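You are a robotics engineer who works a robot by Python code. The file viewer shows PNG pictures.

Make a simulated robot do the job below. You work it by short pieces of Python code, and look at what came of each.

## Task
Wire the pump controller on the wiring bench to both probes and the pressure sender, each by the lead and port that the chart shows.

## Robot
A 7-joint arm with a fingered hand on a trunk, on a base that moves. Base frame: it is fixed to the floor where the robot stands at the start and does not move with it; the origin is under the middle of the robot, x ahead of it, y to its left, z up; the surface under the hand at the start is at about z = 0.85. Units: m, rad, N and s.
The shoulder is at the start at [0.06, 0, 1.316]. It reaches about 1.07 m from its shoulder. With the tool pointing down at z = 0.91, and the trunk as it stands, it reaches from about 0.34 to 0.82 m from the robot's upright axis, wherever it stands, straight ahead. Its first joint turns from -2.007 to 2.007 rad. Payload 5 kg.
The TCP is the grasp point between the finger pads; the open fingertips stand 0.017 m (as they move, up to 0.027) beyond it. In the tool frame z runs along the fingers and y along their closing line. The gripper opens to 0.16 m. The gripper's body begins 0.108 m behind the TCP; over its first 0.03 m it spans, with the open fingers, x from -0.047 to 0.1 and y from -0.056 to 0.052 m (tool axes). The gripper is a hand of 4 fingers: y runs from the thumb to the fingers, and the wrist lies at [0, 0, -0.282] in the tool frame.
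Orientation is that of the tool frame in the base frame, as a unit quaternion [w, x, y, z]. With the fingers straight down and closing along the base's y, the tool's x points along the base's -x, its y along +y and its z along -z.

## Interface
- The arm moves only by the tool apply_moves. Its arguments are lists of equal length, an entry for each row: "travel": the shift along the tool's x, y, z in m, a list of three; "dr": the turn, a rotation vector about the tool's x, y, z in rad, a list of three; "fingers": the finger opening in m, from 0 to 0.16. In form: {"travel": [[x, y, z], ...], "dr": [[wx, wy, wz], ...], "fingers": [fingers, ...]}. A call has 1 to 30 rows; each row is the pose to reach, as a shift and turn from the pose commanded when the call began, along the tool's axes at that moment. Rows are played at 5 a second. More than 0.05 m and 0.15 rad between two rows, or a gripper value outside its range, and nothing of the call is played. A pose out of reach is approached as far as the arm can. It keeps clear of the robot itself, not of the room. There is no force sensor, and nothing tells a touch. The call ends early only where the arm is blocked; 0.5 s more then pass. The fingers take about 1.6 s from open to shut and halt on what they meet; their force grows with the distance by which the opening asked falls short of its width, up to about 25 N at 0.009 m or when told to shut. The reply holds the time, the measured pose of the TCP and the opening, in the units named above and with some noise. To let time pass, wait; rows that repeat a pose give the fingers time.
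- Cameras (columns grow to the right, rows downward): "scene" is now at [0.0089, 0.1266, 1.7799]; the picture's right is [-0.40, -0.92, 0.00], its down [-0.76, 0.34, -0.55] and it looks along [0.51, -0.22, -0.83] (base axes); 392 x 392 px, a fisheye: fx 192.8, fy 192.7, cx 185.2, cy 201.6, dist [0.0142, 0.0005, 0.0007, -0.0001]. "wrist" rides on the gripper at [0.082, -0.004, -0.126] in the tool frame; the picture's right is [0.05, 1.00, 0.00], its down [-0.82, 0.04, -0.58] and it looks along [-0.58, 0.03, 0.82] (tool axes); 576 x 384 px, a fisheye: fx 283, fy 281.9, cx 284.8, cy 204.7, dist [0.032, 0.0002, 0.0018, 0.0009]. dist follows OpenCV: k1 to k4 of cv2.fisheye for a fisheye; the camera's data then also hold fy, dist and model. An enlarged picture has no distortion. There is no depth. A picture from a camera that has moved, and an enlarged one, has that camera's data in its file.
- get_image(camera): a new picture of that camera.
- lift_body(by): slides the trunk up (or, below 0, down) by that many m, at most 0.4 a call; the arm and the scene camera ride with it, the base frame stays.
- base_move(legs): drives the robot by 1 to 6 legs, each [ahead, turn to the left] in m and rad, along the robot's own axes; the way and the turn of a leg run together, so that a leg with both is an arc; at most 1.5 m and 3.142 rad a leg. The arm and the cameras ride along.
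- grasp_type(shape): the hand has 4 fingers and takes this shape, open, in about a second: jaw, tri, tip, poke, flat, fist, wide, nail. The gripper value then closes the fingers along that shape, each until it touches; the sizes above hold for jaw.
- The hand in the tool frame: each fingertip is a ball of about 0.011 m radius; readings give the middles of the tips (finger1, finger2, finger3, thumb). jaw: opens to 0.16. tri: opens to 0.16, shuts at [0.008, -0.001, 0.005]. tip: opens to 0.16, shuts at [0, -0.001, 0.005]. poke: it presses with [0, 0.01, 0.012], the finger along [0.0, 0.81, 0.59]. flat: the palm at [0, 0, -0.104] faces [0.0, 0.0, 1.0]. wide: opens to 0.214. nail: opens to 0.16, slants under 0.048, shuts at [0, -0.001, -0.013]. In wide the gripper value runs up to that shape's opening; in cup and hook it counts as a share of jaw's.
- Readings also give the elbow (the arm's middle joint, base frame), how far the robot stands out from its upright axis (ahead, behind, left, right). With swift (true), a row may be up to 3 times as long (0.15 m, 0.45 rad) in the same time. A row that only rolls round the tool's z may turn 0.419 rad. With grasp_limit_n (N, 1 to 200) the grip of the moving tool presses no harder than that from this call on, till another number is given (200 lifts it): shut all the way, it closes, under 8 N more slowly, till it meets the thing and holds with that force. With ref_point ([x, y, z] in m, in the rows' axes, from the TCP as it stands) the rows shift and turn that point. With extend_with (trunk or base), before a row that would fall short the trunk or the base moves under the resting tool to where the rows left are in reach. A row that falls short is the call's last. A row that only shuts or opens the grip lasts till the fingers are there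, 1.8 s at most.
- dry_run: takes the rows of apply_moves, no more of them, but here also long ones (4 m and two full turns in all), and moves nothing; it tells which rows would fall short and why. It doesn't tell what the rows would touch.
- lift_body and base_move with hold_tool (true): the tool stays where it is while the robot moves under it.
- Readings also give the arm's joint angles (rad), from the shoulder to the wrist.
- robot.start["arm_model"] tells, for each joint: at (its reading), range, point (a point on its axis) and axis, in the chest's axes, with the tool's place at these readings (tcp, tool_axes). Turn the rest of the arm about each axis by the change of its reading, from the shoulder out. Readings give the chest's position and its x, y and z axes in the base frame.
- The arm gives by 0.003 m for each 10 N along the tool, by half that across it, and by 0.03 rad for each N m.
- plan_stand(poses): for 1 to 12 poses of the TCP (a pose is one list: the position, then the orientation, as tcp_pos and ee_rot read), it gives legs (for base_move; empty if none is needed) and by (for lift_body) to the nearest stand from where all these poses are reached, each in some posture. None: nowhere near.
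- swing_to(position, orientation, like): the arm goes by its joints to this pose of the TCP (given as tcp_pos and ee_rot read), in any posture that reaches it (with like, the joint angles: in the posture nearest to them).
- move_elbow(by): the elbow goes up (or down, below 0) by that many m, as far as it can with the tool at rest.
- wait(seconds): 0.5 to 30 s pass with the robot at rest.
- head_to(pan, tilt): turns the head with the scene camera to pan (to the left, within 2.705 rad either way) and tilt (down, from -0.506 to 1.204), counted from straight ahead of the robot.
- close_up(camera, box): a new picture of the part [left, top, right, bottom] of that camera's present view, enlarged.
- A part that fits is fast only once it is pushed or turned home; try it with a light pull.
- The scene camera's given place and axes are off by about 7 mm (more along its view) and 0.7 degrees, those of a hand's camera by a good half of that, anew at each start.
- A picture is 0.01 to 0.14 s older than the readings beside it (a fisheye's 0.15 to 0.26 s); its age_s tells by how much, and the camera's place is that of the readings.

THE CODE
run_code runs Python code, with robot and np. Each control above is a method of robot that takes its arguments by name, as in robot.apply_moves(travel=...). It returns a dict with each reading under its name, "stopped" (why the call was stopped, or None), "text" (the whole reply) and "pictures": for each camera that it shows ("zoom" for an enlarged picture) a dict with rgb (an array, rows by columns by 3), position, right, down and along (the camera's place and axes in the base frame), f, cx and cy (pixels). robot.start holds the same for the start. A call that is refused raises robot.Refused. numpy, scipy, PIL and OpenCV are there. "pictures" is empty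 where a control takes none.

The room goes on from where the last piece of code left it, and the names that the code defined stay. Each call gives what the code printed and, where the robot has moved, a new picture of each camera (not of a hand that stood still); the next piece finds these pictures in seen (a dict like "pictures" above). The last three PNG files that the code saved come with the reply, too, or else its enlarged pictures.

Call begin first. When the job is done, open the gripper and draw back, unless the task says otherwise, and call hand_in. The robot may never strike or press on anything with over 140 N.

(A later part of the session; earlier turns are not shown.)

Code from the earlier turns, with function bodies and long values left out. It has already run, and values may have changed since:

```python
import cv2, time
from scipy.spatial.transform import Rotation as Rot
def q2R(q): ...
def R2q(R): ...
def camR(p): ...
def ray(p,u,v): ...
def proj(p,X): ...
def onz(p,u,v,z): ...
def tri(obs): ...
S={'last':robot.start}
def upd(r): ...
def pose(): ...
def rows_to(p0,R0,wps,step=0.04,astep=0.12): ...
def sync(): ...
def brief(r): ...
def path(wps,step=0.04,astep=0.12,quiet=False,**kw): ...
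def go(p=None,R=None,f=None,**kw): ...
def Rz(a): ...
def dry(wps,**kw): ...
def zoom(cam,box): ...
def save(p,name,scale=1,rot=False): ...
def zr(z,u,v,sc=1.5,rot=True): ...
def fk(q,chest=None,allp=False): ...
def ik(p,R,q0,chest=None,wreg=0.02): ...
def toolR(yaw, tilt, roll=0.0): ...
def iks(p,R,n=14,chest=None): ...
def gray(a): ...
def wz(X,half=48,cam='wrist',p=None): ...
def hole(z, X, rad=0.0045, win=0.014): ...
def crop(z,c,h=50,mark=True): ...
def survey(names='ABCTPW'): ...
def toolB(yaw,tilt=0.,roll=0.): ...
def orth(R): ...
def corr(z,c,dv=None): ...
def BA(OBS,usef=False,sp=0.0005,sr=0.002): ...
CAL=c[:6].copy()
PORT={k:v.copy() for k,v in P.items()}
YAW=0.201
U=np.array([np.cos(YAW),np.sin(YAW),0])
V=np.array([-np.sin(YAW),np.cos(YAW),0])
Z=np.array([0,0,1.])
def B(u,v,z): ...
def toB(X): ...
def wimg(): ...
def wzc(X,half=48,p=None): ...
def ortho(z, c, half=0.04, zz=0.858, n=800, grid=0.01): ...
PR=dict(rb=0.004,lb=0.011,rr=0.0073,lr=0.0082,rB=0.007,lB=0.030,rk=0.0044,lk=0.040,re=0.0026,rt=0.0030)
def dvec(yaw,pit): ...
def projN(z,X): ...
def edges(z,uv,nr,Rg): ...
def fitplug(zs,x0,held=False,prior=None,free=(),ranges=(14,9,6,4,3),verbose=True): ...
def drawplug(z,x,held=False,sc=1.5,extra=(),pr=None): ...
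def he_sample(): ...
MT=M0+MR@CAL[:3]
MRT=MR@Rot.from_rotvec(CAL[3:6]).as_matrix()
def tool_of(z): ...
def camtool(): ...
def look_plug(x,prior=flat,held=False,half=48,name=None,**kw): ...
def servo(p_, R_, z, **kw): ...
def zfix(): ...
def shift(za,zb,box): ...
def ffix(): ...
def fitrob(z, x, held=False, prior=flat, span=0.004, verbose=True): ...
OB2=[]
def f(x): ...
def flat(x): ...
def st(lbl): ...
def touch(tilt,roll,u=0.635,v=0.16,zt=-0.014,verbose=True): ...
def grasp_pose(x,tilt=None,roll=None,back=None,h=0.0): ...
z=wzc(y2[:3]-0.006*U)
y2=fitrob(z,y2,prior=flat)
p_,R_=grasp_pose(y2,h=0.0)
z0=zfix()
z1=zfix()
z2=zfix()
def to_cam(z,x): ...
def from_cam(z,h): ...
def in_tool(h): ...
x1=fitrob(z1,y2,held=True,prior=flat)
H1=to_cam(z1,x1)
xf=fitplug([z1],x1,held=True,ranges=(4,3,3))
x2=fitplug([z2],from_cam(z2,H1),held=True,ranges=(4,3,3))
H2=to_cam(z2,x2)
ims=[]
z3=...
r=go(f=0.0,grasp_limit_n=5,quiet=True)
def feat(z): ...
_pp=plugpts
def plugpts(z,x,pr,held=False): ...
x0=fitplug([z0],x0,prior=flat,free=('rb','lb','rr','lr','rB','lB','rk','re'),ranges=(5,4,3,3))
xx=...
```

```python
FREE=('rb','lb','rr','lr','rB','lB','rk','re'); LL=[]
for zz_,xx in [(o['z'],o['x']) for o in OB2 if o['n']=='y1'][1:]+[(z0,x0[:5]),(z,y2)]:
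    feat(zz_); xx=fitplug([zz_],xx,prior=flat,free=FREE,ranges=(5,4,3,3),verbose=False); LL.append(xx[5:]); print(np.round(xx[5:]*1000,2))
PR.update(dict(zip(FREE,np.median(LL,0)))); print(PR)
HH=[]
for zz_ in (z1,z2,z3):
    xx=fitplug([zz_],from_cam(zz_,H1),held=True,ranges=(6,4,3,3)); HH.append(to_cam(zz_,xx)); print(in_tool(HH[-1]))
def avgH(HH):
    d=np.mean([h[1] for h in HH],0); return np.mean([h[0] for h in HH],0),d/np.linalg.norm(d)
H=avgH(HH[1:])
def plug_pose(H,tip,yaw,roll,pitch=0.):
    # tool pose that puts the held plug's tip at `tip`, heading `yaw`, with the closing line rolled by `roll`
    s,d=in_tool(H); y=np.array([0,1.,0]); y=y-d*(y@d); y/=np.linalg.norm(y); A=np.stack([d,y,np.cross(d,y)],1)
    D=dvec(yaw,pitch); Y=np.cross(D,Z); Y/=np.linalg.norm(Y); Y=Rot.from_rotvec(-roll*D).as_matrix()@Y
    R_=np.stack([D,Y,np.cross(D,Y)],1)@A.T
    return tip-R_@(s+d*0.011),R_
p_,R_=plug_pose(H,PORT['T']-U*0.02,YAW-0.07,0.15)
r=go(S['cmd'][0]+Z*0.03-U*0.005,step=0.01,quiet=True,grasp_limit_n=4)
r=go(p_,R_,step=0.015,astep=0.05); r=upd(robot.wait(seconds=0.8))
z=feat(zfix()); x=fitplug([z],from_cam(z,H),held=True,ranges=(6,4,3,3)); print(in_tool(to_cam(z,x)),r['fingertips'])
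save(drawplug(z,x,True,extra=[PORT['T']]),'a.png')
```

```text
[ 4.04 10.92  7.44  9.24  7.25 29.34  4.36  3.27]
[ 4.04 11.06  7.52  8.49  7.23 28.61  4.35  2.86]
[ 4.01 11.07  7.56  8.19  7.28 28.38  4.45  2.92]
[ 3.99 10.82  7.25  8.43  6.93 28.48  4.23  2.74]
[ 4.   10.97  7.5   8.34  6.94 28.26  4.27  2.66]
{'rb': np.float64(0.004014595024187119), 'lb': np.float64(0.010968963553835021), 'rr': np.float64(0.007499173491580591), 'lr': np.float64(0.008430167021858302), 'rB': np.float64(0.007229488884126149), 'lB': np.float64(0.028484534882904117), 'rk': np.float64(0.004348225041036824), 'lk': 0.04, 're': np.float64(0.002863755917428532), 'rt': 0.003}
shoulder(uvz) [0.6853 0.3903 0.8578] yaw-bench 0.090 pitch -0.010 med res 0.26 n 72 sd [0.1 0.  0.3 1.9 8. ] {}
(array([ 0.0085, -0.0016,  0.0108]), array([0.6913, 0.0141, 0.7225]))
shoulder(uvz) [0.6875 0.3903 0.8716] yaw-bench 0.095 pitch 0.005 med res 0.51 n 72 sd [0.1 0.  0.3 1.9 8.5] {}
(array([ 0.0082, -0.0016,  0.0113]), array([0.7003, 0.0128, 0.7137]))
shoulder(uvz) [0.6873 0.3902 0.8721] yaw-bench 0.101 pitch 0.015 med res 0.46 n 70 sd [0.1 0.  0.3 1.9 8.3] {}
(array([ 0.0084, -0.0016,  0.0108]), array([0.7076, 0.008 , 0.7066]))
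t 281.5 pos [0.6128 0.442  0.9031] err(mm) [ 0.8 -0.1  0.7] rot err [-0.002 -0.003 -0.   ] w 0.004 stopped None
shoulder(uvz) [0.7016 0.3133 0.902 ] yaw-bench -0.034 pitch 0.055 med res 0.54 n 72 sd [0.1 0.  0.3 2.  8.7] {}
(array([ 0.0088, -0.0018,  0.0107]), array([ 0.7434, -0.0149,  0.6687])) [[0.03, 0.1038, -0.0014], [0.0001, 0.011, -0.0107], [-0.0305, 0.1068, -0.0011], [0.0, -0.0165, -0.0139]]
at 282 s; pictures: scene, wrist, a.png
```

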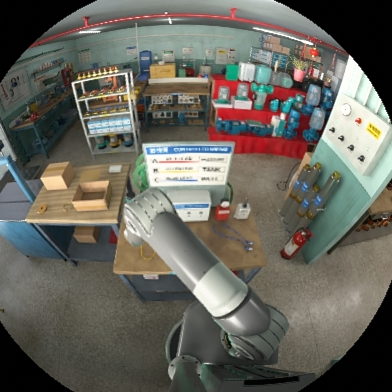

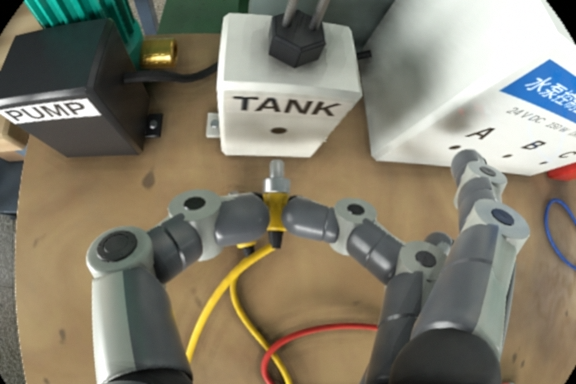

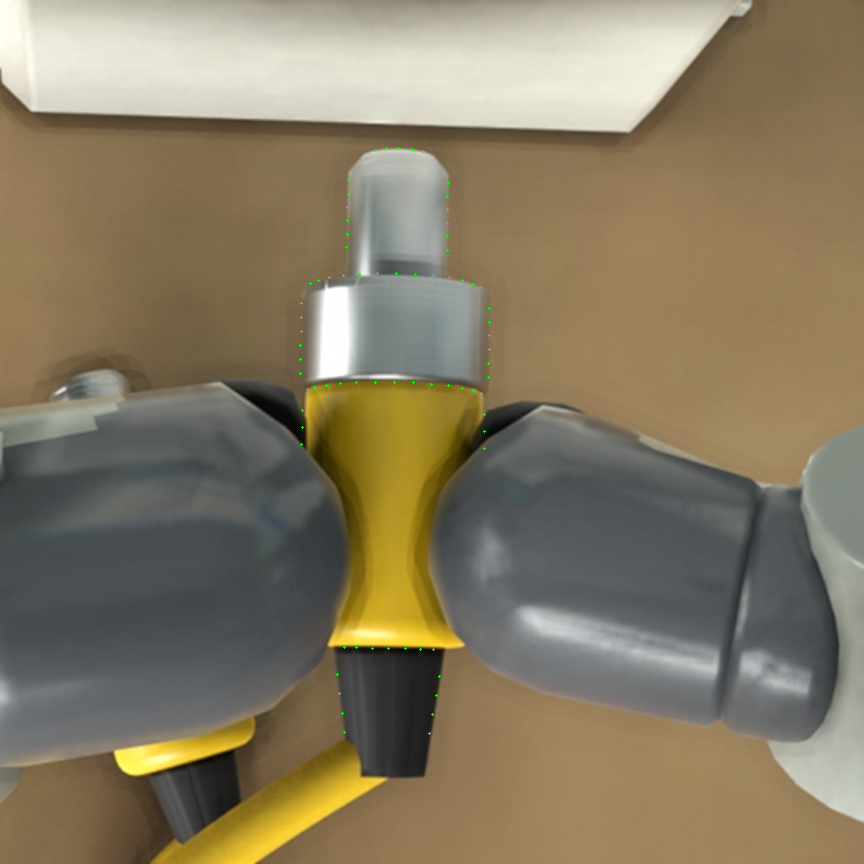

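```python
BOX=[222,130,342,250]
def measure(port,H,name=None,seehole=True,verbose=True):
    z=feat(zfix()); x=fitplug([z],from_cam(z,H),held=True,ranges=(8,5,3,3),verbose=False); Hn=to_cam(z,x)
    X=PORT[port]; sh=np.zeros(3)
    if seehole:
        h=hole(z,X,win=0.005)
        if h is None: print('no hole seen')
        else:
            d=ray(z,*h[0]); Xh=z['position']+d*((X-z['position'])@d); sh=Xh-X
    tip=x[:3]+dvec(x[3],x[4])*0.011; e=toB(tip-X-sh)
    if verbose:
        s,d=in_tool(Hn); print('tip-hole mm (u,v,z)',np.round(e*1000,2),'yaw %.3f pitch %.3f'%(x[3]-YAW,x[4]),'cam shift',np.round(toB(sh)*1000,1),'in tool',np.round(s*1000,1),np.round(d,3),'cmd',toB(S['cmd'][0]))
    if name: save(drawplug(z,x,True,extra=[X+sh,tip]),name)
    return e,x,Hn,z
def aim(e,x,Hn,gap,yaw=None,pitch=0.,dv=0.,dz=0.,**kw):
    # turn about the tip to the wanted heading and shift the tip to `gap` before the hole
    pc,Rc=S['cmd']; s,d=in_tool(Hn); t=s+d*0.011; tipc=pc+Rc@t; Rn=Rc
    if yaw is not None:
        a=dvec(x[3],x[4]); b=dvec(YAW+yaw,pitch); Rn=Rot.from_rotvec(np.cross(a,b)).as_matrix()@Rc
    tipn=tipc+B(-gap-e[0],dv-e[1],dz-e[2])
    kw.setdefault('step',0.005)
    r=go(tipn-Rn@t,Rn,astep=0.03,quiet=True,**kw); return upd(robot.wait(seconds=0.6))
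H=to_cam(z,x)
r=go(S['cmd'][0]+U*0.009-Z*0.002,step=0.005,quiet=True,grasp_limit_n=2.5); upd(robot.wait(seconds=1.0))
e,x,H,z=measure('T',H)
r=aim(e,x,H,0.007,yaw=-0.07); e,x,H,z=measure('T',H)
r=aim(e,x,H,0.0055); e,x,H,z=measure('T',H,'a.png')
pt,Rt=tool_of(z); print([np.round(toB(pt+Rt@np.array(ft)),4) for ft in r['fingertips']])
```

```text
tip-hole mm (u,v,z) [-10.53   0.01  -2.22] yaw -0.065 pitch 0.036 cam shift [0.3 0.3 0.1] in tool [ 8.7 -1.4 10.8] [0.727 0.012 0.686] cmd [0.6969 0.311  0.9004]
tip-hole mm (u,v,z) [-7.79  0.74  1.59] yaw -0.076 pitch -0.001 cam shift [0.9 0.9 0.1] in tool [ 8.6 -1.4 10.8] [0.729 0.013 0.684] cmd [0.7005 0.3111 0.9035]
tip-hole mm (u,v,z) [-4.97 -0.89 -0.05] yaw -0.072 pitch 0.018 cam shift [-0.2  0.3 -0.1] in tool [ 8.9 -1.4 10.6] [0.742 0.013 0.671] cmd [0.7028 0.3104 0.902 ]
[array([0.7145, 0.2025, 0.9427]), array([0.6949, 0.3015, 0.9113]), array([0.6685, 0.1949, 0.9052]), array([0.6952, 0.3294, 0.909 ])]
at 287 s; pictures: scene, wrist, a.png
```

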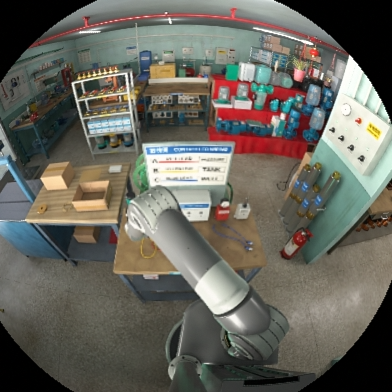

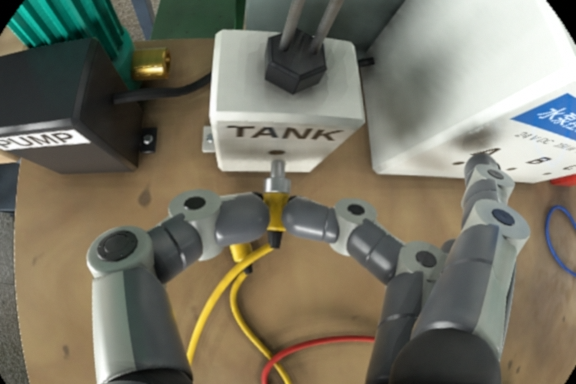

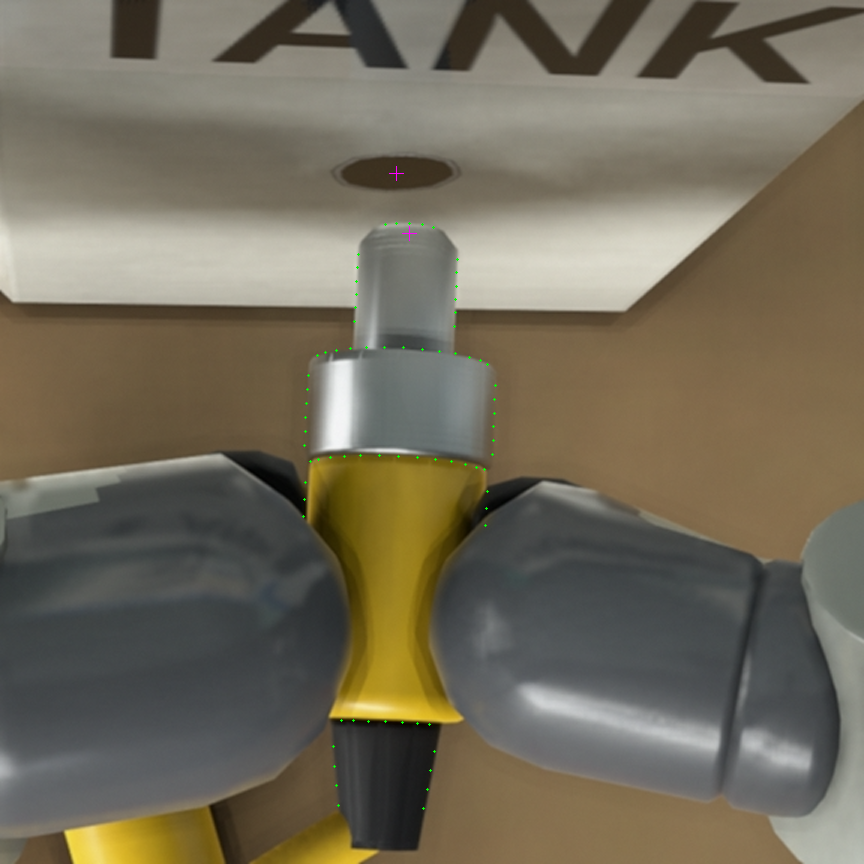

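```python
r=go(S['cmd'][0]-U*0.010+Z*0.004,step=0.005,quiet=True,grasp_limit_n=5)
wps=[plug_pose(H,PORT['T']-U*0.015+Z*0.004,YAW-0.02,rr) for rr in np.linspace(0.2,0.8,7)]
print(dry([wps[-1]]))
r=path(wps,astep=0.06); r=upd(robot.wait(seconds=0.8)); print(r['joint angles'])
e,x,H,z=measure('T',H,'a.png')
pt,Rt=tool_of(z); print([np.round(toB(pt+Rt@np.array(ft)),4) for ft in r['fingertips']])
save(zoom('scene',[125,185,205,265]),'b.png',2)
```

```text
every row is in reach
fingertips at the last pose, as now bent (base frame): [[0.652, 0.392, 0.993], [0.611, 0.44, 0.921], [0.613, 0.352, 0.972], [0.605, 0.46, 0.903]]
t 291.0 pos [0.6171 0.4433 0.9079] err(mm) [ 0.3 -0.3  1.1] rot err [-0.001  0.003 -0.001] w 0.0034 stopped None
[-0.991, 1.388, 0.038, 1.119, 2.201, -1.314, 0.213]
tip-hole mm (u,v,z) [-15.18   0.49   4.43] yaw -0.005 pitch -0.026 cam shift [ 0.7  1.2 -0.8] in tool [ 9.1 -1.4 10.6] [ 0.739 -0.013  0.674] cmd [0.693  0.3115 0.9068]
[array([0.7182, 0.2565, 0.9913]), array([0.6864, 0.3111, 0.9202]), array([0.6727, 0.2278, 0.9635]), array([0.6843, 0.3319, 0.9021])]
at 292 s; pictures: scene, wrist, a.png, b.png
```

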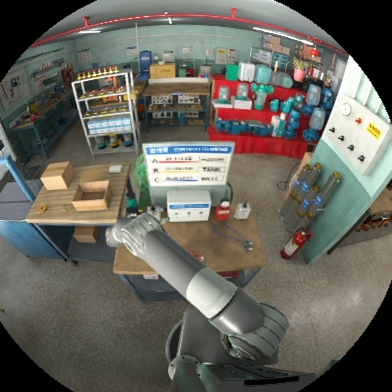

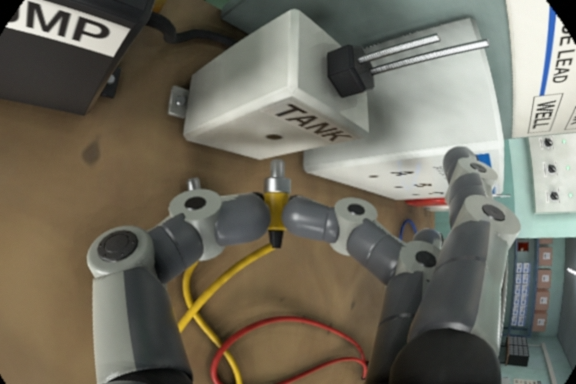

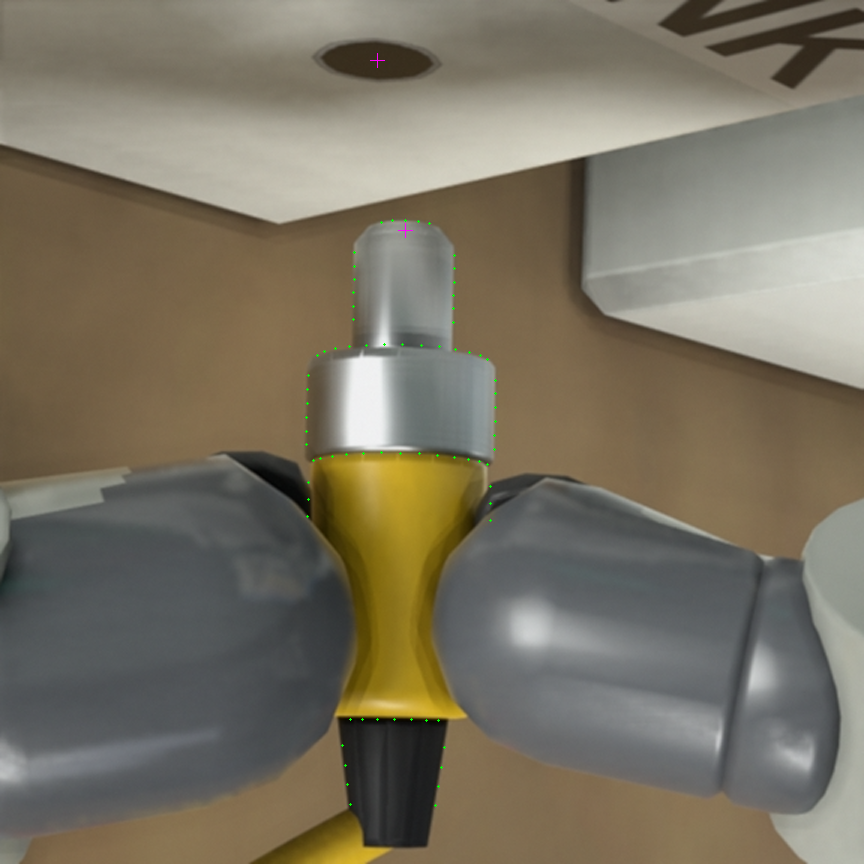

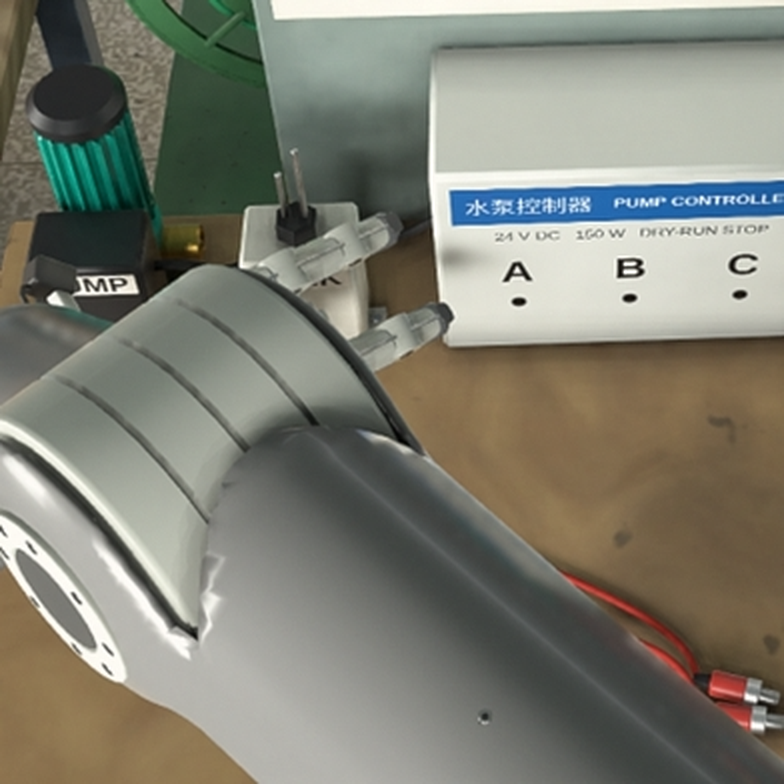

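```python
r=aim(e,x,H,0.008,yaw=0.0); e,x,H,z=measure('T',H)
for i in range(4):
    r=aim(e,x,H,0.005); e,x,H,z=measure('T',H,'a.png')
    if np.hypot(e[1],e[2])<0.0005: break
```

```text
tip-hole mm (u,v,z) [-8.18 -0.22 -0.5 ] yaw -0.010 pitch -0.007 cam shift [ 1.   1.  -0.5] in tool [ 8.9 -1.4 10.8] [ 0.728 -0.015  0.685] cmd [0.7001 0.3109 0.9017]
tip-hole mm (u,v,z) [-5.09 -0.03  0.34] yaw -0.003 pitch 0.001 cam shift [ 0.7  0.5 -0.1] in tool [ 8.9 -1.4 10.9] [ 0.734 -0.014  0.679] cmd [0.7033 0.3111 0.9022]
at 295 s; pictures: scene, wrist, a.png
```

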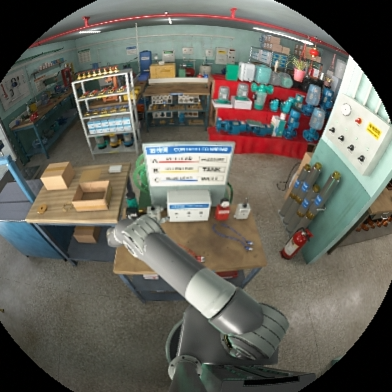

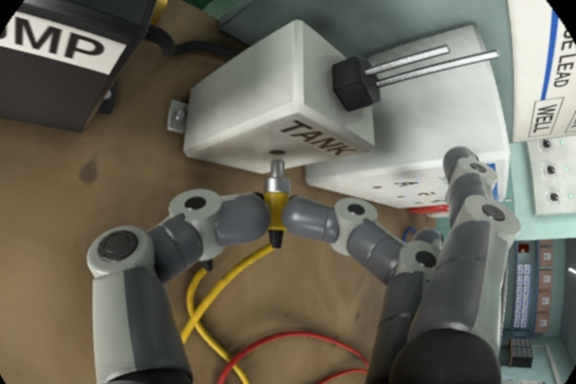

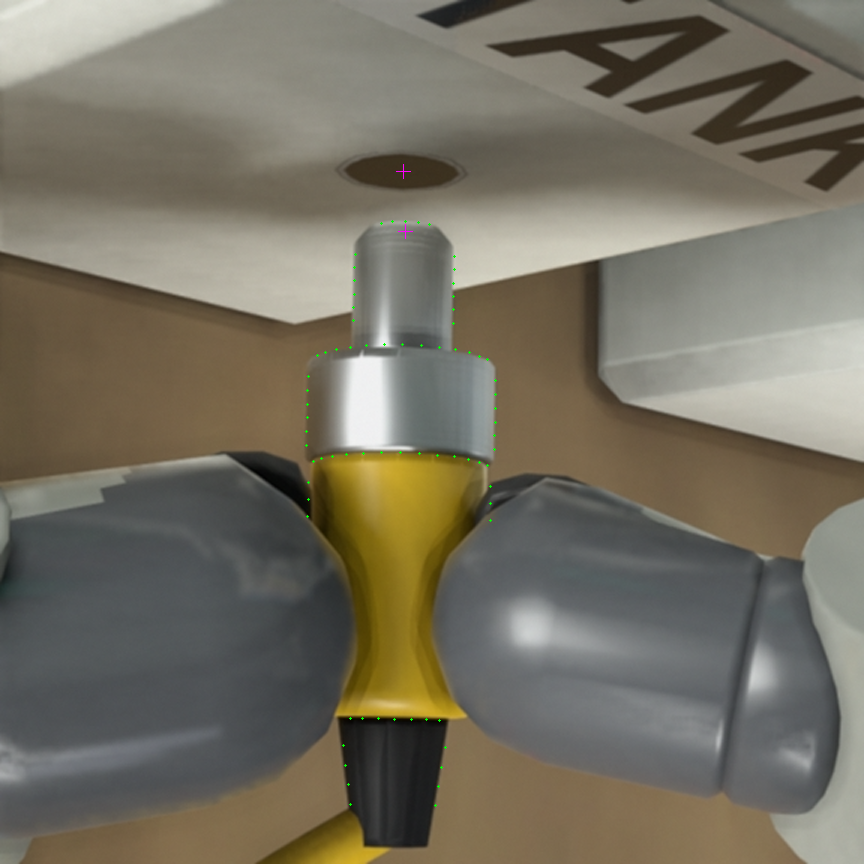

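```python
def strip(ims,name,box=(130,40,450,576),sc=1):
    l,t,r_,b=box; save(np.hstack([np.asarray(i['rgb'] if isinstance(i,dict) else i)[t:b,l:r_] for i in ims]),name,sc)
ims=[z]; H0=H
for du in (0.004,0.003,0.003):
    r=go(S['cmd'][0]+U*du,step=0.0015,quiet=True); r=upd(robot.wait(seconds=0.5))
    e,x,H,z=measure('T',H,seehole=False); ims.append(z)
    if np.linalg.norm(H[0]-H0[0])>0.0015: break
strip(ims,'a.png')
```

```text
tip-hole mm (u,v,z) [ 1.63  0.01 -0.14] yaw -0.003 pitch 0.001 cam shift [0. 0. 0.] in tool [ 9.  -1.4 10.8] [ 0.734 -0.015  0.679] cmd [0.7073 0.3111 0.9022]
tip-hole mm (u,v,z) [ 2.03 -0.14 -1.49] yaw -0.023 pitch -0.029 cam shift [0. 0. 0.] in tool [ 8.4 -1.6 11.1] [ 0.709 -0.021  0.705] cmd [0.7103 0.3111 0.9022]
tip-hole mm (u,v,z) [ 4.92 -0.66 -1.45] yaw -0.096 pitch -0.102 cam shift [0. 0. 0.] in tool [ 8.6 -1.7  9.8] [ 0.634 -0.023  0.773] cmd [0.7133 0.3111 0.9022]
at 299 s; pictures: scene, wrist, a.png
```

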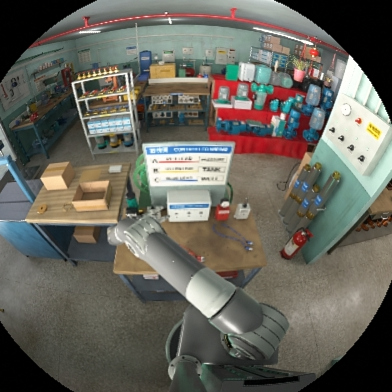

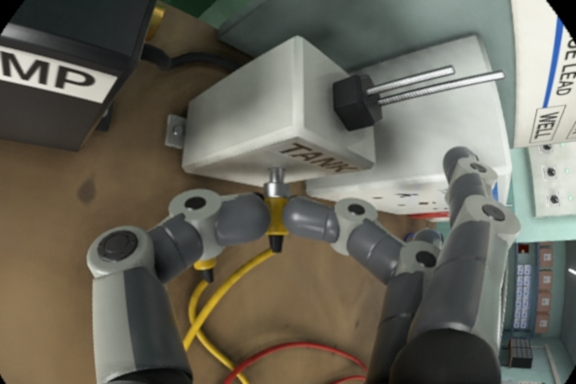

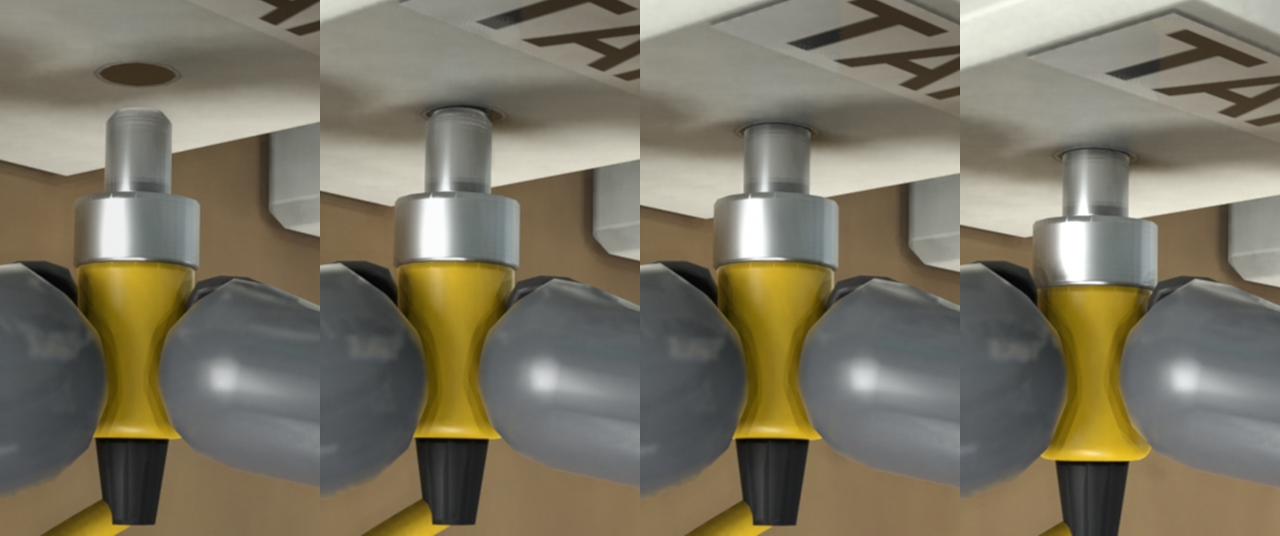

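```python
_pp2=plugpts; NOTIP=[False]
def plugpts(z,x,pr,held=False):
    uv,nr,K=_pp2(z,x,pr,held)
    if NOTIP[0]:
        m=(K!='tip')&(K!='barrel'); return uv[m],nr[m],K[m]
    return uv,nr,K
NOTIP[0]=True
z=feat(zoom('wrist',[228,140,324,236])); z=corr(z,CAL)
xg=from_cam(z,H0); xg[:3]-=dvec(xg[3],xg[4])*0.0027
x=fitplug([z],xg,held=True,ranges=(10,6,4,3)); print(in_tool(to_cam(z,x)),in_tool(H0)); H=to_cam(z,x)
save(drawplug(z,x,True,extra=[PORT['T']]),'a.png')
```

```text
shoulder(uvz) [0.7249 0.3099 0.8989] yaw-bench 0.005 pitch -0.029 med res 0.72 n 38 sd [ 0.1  0.2  0.2 11.1 11. ] {}
(array([ 0.0062, -0.0016,  0.0098]), array([ 0.7231, -0.0408,  0.6895])) (array([ 0.0089, -0.0014,  0.0109]), array([ 0.7337, -0.0136,  0.6793]))
at 299 s; pictures: a.png
```

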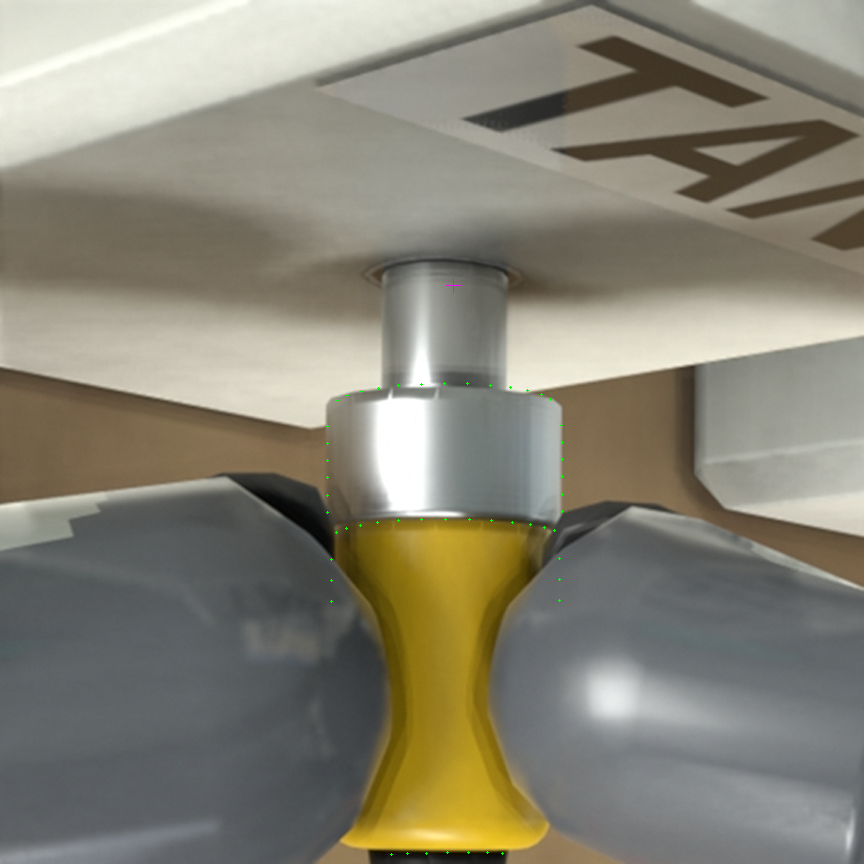

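```python
ims=[zfix()]
r=go(f=0.0,grasp_limit_n=15,quiet=True); r=upd(robot.wait(seconds=1.0)); print(r['width'],r['fingertips'])
e,x,H,z=measure('T',H,seehole=False); ims.append(z); H0=H
for du in (0.002,0.002):
    r=go(S['cmd'][0]+U*du,step=0.001,quiet=True); r=upd(robot.wait(seconds=0.5))
    e,x,H,z=measure('T',H,seehole=False); ims.append(z)
    if np.linalg.norm(H[0]-H0[0])>0.0015: break
strip(ims,'a.png')
```

```text
0.0017 [[0.0299, 0.095, 0.0043], [0.0004, 0.0114, -0.0106], [-0.0293, 0.0946, 0.0038], [0.0005, -0.0167, -0.0133]]
tip-hole mm (u,v,z) [ 3.37 -0.7  -1.38] yaw 0.004 pitch 0.007 cam shift [0. 0. 0.] in tool [ 6.4 -1.6 10.1] [ 0.74  -0.015  0.672] cmd [0.7133 0.3111 0.9022]
tip-hole mm (u,v,z) [ 5.09 -2.15 -1.22] yaw -0.014 pitch 0.009 cam shift [0. 0. 0.] in tool [ 6.2 -1.4 10.1] [ 0.734 -0.001  0.68 ] cmd [0.7153 0.3111 0.9022]
tip-hole mm (u,v,z) [ 7.06 -2.34 -1.36] yaw -0.027 pitch 0.011 cam shift [0. 0. 0.] in tool [ 5.3 -1.9  9.7] [0.728 0.009 0.685] cmd [0.7173 0.3111 0.9022]
at 303 s; pictures: scene, wrist, a.png
```

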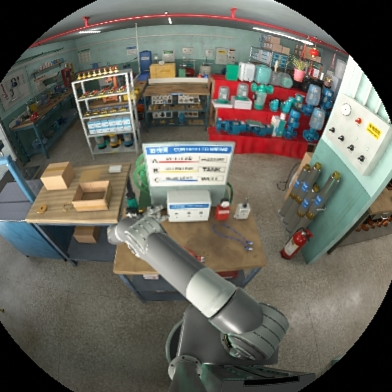

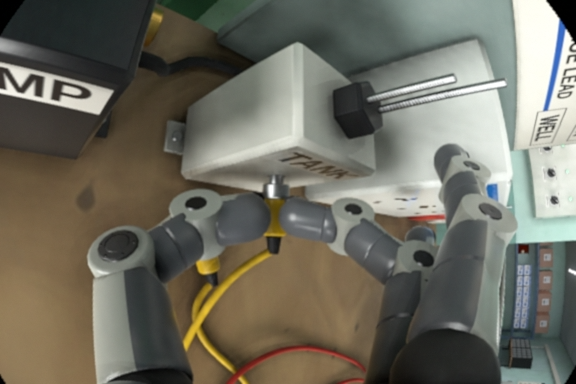

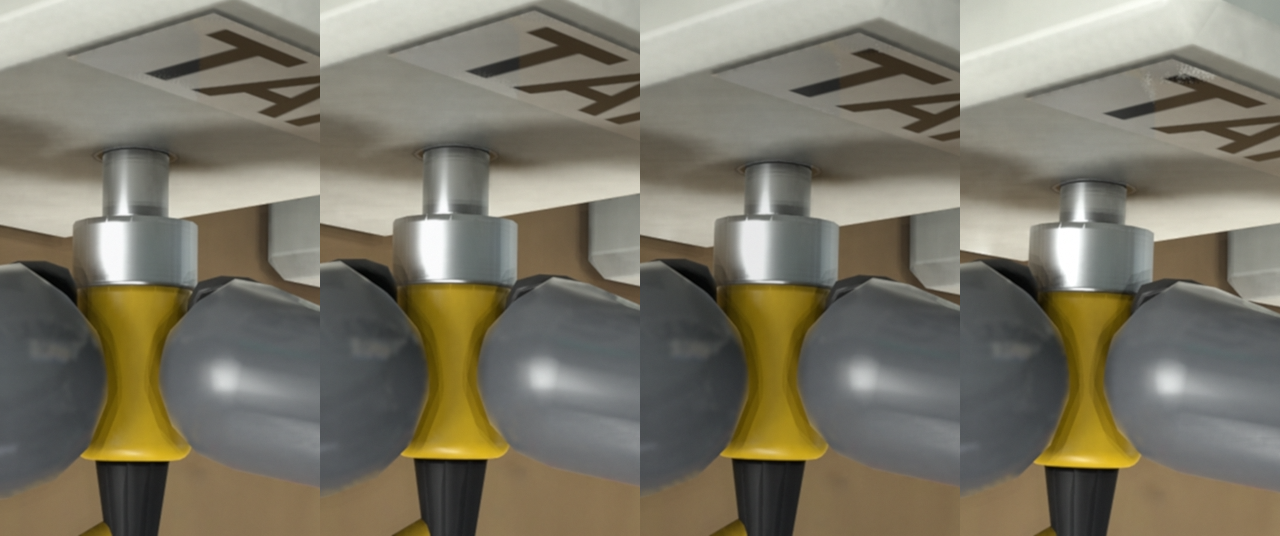

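```python
ims=[zfix()]
r=go(f=0.0,grasp_limit_n=4,quiet=True); r=upd(robot.wait(seconds=0.8)); ims.append(zfix())
r=go(f=0.014,quiet=True); r=upd(robot.wait(seconds=0.8)); ims.append(zfix()); print(r['width'],r['fingertips'])
r=go(f=0.019,quiet=True); r=upd(robot.wait(seconds=1.5)); print(r['width'],r['fingertips'])
e,x,H,z=measure('T',H,'b.png',seehole=False); ims.append(z)
strip(ims,'a.png')
```

```text
0.0136 [[0.0304, 0.1239, -0.0155], [0.0, 0.0174, -0.0111], [-0.0294, 0.124, -0.0151], [0.0003, -0.02, -0.0139]]
0.0181 [[0.0304, 0.1239, -0.0155], [0.0, 0.0198, -0.0119], [-0.0294, 0.124, -0.0151], [-0.0001, -0.021, -0.0146]]
tip-hole mm (u,v,z) [ 7.16 -2.07 -1.18] yaw -0.014 pitch -0.001 cam shift [0. 0. 0.] in tool [ 5.  -1.8  9.3] [ 0.729 -0.009  0.685] cmd [0.7173 0.3111 0.9022]
at 309 s; pictures: scene, wrist, b.png, a.png
```

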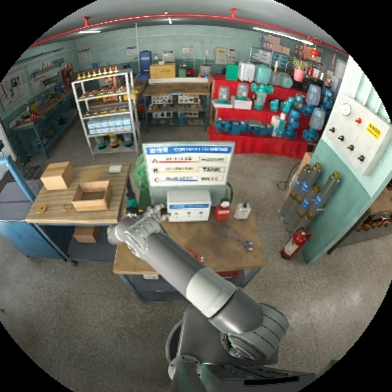

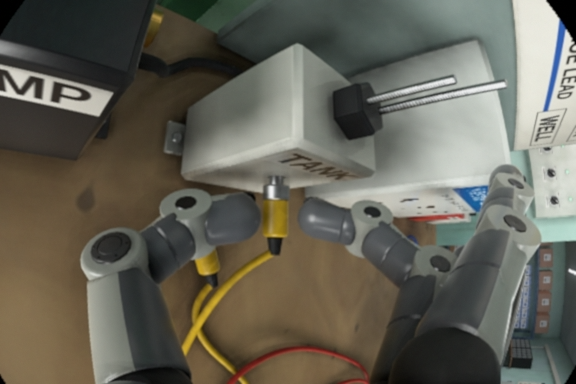

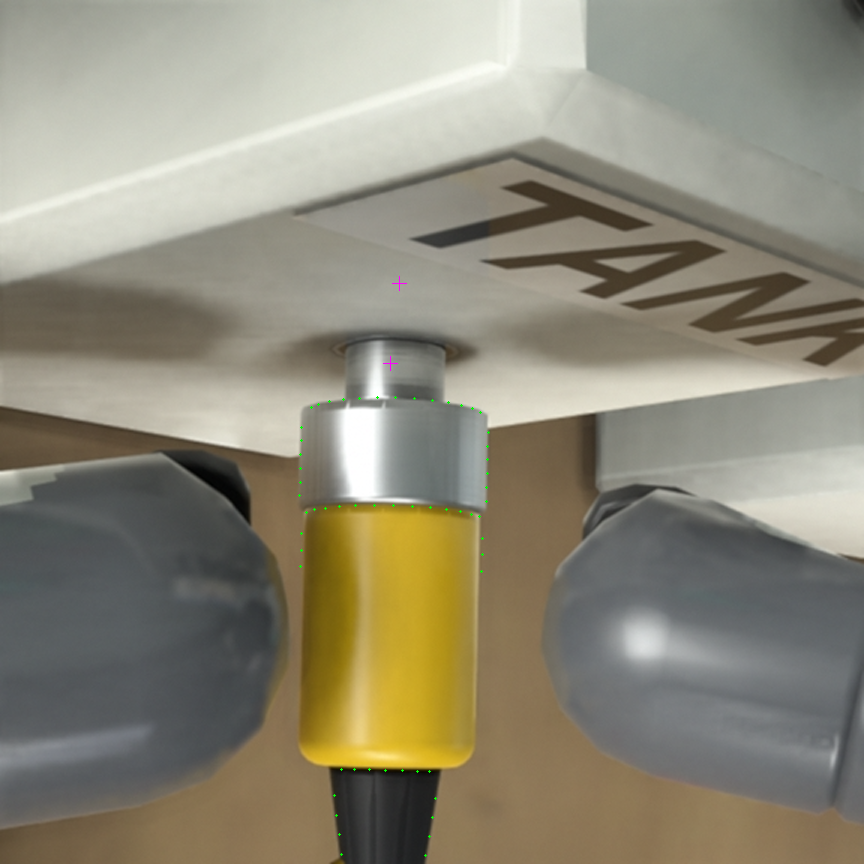

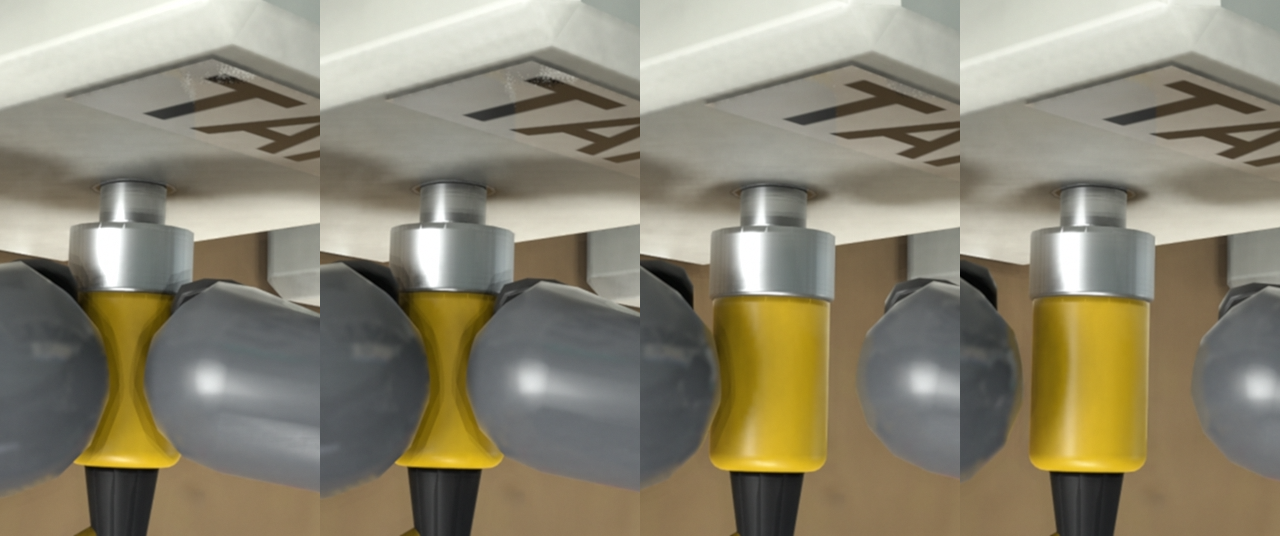

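```python
pc,Rc=S['cmd']
r=go(pc+Rc@np.array([0,-0.001,0]),f=0.024,quiet=True,grasp_limit_n=200); upd(robot.wait(seconds=0.5))
r=go(S['cmd'][0]-Rc[:,2]*0.05,step=0.01,quiet=True)
TP=np.array([0,0,0.005])
def push_pose(port,depth,back=0.020,tilt=1.3,skew=-0.03,roll=0.08):
    R_=toolR(YAW+skew,tilt,roll); return PORT[port]+U*(depth-0.011-back)-R_@TP,R_
p_,R_=push_pose('T',0.006)
print(dry([(p_+Z*0.06-U*0.03,R_),(p_,R_)]))
r=go(p_+Z*0.06-U*0.03,R_,step=0.02,astep=0.07); print(r['joint angles'],r['elbow'])
r=upd(robot.grasp_type(shape='tip')); S['f']=0.16; upd(robot.wait(seconds=1.0)); go(f=0.024,quiet=True); upd(robot.wait(seconds=0.5))
r=go(p_+Z*0.025,step=0.01); upd(robot.wait(seconds=0.6))
xs=np.r_[PORT['T']-U*0.005,YAW,0]
def inport(port):
    X=PORT[port]; return lambda x:[(x[2]-X[2])/0.00005,x[4]/0.001]
z=feat(wzc(xs[:3]-U*0.008)); xs=fitrob(z,xs,prior=inport('T')); save(drawplug(z,xs),'a.png')
```

```text
every row is in reach
fingertips at the last pose, as now bent (base frame): [[0.642, 0.324, 0.945], [0.62, 0.421, 0.907], [0.627, 0.317, 0.888], [0.611, 0.467, 0.904]]
t 314.7 pos [0.5977 0.4379 0.9602] err(mm) [ 0.5 -1.2 -1.5] rot err [-0.002 -0.002  0.   ] w 0.0225 stopped None
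[-1.251, 1.25, -0.309, 1.766, 1.316, -1.15, 1.845] [0.1917, 0.3561, 1.4016]
t 321.6 pos [0.627  0.4448 0.9264] err(mm) [ 0.4 -0.2 -0.3] rot err [-0.002 -0.002  0.   ] w 0.0244 stopped None
shoulder(uvz) [0.7283 0.3113 0.9003] yaw-bench 0.013 pitch 0.001 med res 0.72 n 55 sd [0.1 0.1 0.  2.8 1.3] {}
at 322 s; pictures: scene, wrist, a.png
```

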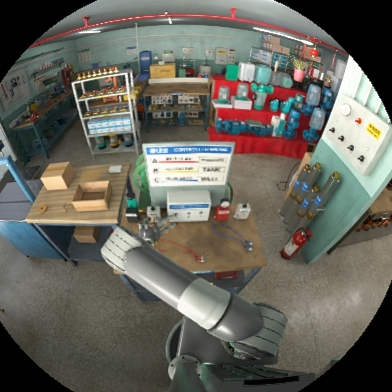

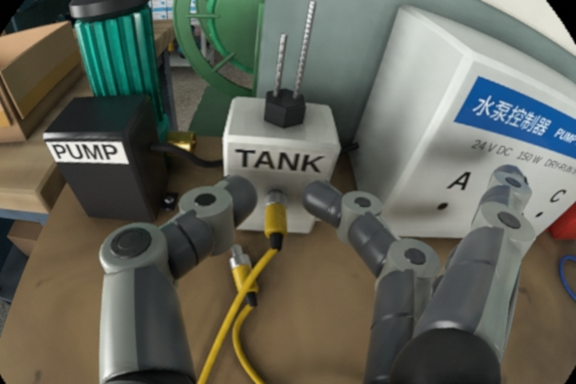

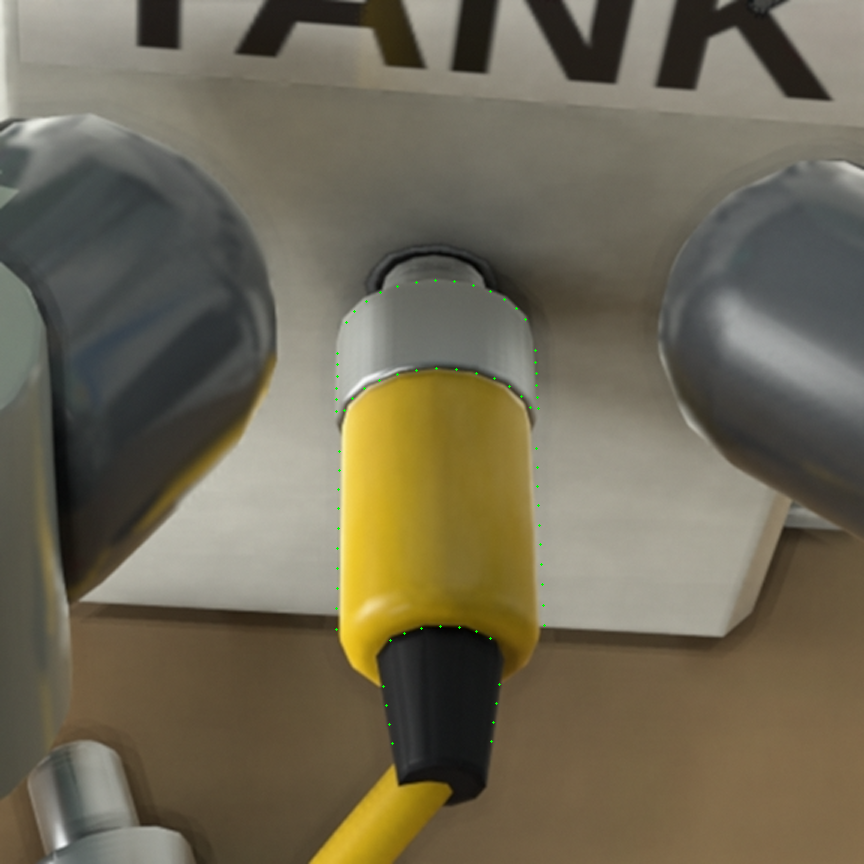

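```python
def centre_on(xs,z,back=0.021):
    pt,Rt=tool_of(z); want=xs[:3]-dvec(xs[3],xs[4])*back-Rt@TP; return want-pt
d=centre_on(xs,z); print(toB(d)); r=go(S['cmd'][0]+d,step=0.006); upd(robot.wait(seconds=0.6))
z=feat(wzc(xs[:3]-U*0.008)); xs=fitrob(z,xs,prior=inport('T')); d=centre_on(xs,z); print(toB(d))
if np.linalg.norm(d)>0.0008: r=go(S['cmd'][0]+d*0.8,step=0.006); upd(robot.wait(seconds=0.6))
BOX=[222,130,342,250]
ims=[zfix()]
r=go(f=0.0,grasp_limit_n=20); r=upd(robot.wait(seconds=1.0)); print(r['width'],r['fingertips']); ims.append(zfix())
pt,Rt=camtool(); print([np.round(toB(pt+Rt@np.array(ft)),4) for ft in r['fingertips']])
strip(ims,'a.png',box=(0,0,576,576))
```

```text
[-0.0019 -0.0008 -0.0243]
t 323.6 pos [0.6261 0.4438 0.9028] err(mm) [ 1.2 -0.1  0.4] rot err [-0.002 -0.002  0.   ] w 0.0244 stopped None
shoulder(uvz) [0.7271 0.3117 0.9003] yaw-bench 0.044 pitch -0.000 med res 0.81 n 41 sd [0.1 0.1 0.1 2.5 1.1] {}
[-0.001   0.0003 -0.0004]
t 324.7 pos [0.6256 0.4436 0.9024] err(mm) [ 1.5 -0.3  0.3] rot err [-0.002 -0.002  0.   ] w 0.0244 stopped None
t 326.8 pos [0.6248 0.4442 0.9027] err(mm) [0.7 0.3 0.6] rot err [-0.001 -0.003  0.002] w 0.0092 stopped None
0.0092 [[0.0307, 0.0979, 0.0038], [-0.0004, 0.0133, 0.0066], [-0.03, 0.0978, 0.004], [-0.0005, -0.0169, 0.0041]]
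[array([0.7101, 0.2151, 0.9385]), array([0.7069, 0.297 , 0.9009]), array([0.694 , 0.2108, 0.8801]), array([0.7053, 0.3272, 0.8989])]
at 328 s; pictures: scene, wrist, a.png
```

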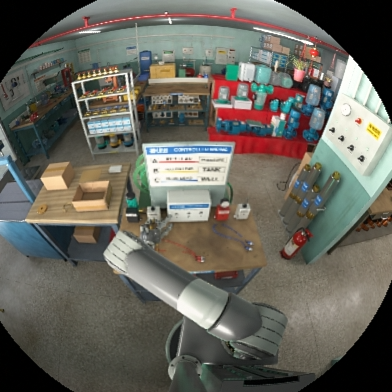

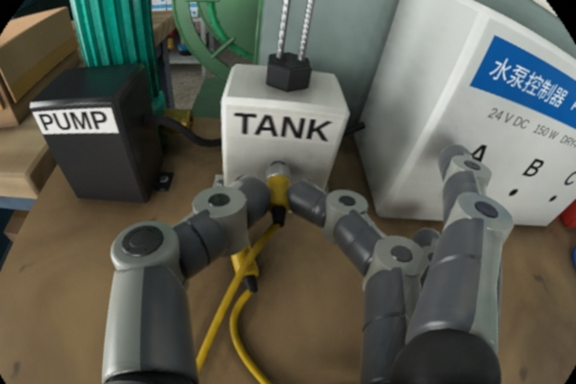

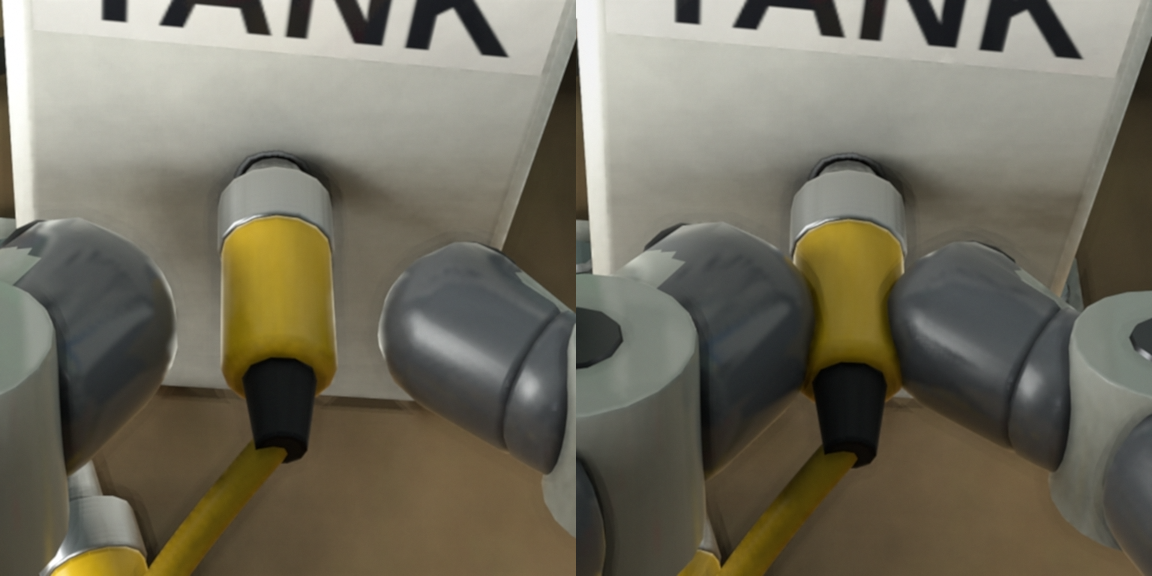

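```python
ims=[]; p0=S['cmd'][0].copy()
for du in (0.003,0.006,0.0085):
    r=go(p0+U*du,step=0.0015,quiet=True); r=upd(robot.wait(seconds=0.5)); z=feat(zfix()); ims.append(z)
    pt,Rt=tool_of(z); print(du,'cam tool',toB(pt),'meas',toB(pose()[0]),'cmd',toB(S['cmd'][0]),r['width'])
strip(ims,'a.png',box=(100,0,460,500),sc=1.2)
```

```text
0.003 cam tool [0.7016 0.3109 0.9014] meas [0.7014 0.3107 0.9024] cmd [0.7031 0.3104 0.9021] 0.0093
0.006 cam tool [0.7027 0.3111 0.901 ] meas [0.7032 0.3089 0.9021] cmd [0.7061 0.3104 0.9021] 0.0099
0.0085 cam tool [0.7034 0.3108 0.9004] meas [0.7043 0.3091 0.902 ] cmd [0.7086 0.3104 0.9021] 0.01
at 331 s; pictures: scene, wrist, a.png
```

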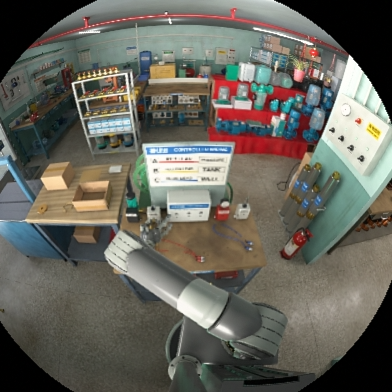

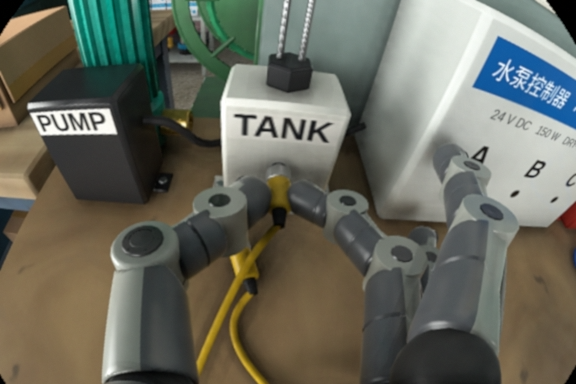

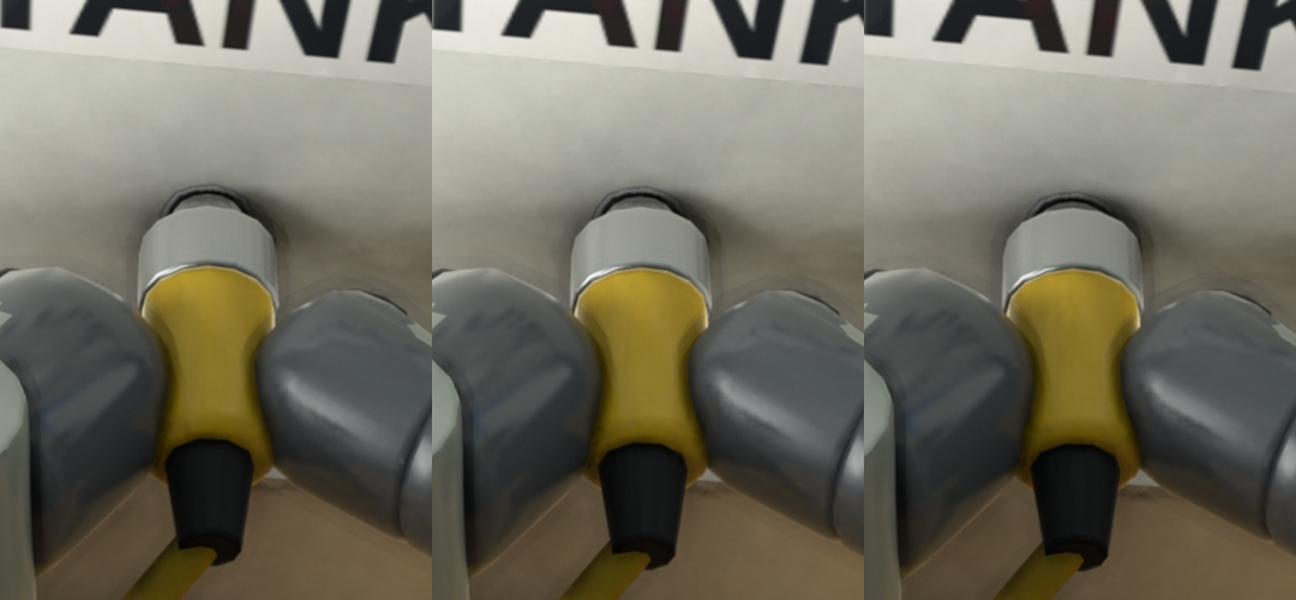

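```python
ims=[]
r=go(f=0.0,grasp_limit_n=200,quiet=True); r=upd(robot.wait(seconds=0.5))
for du in (0.0105,0.0125):
    r=go(p0+U*du,step=0.001,quiet=True); r=upd(robot.wait(seconds=0.5)); z=feat(zfix()); ims.append(z)
    pt,Rt=tool_of(z); print(du,'cam tool',toB(pt),'meas',toB(pose()[0]),'cmd',toB(S['cmd'][0]),r['width'],r['fingertips'][0])
strip(ims,'a.png',box=(100,0,460,500),sc=1.2)
```

```text
0.0105 cam tool [0.7053 0.3105 0.9015] meas [0.7037 0.3098 0.9015] cmd [0.7106 0.3104 0.9021] 0.0104 [0.0307, 0.095, 0.0043]
0.0125 cam tool [0.7084 0.3114 0.9006] meas [0.7079 0.3102 0.902 ] cmd [0.7126 0.3104 0.9021] 0.0104 [0.0307, 0.095, 0.0043]
at 335 s; pictures: scene, wrist, a.png
```

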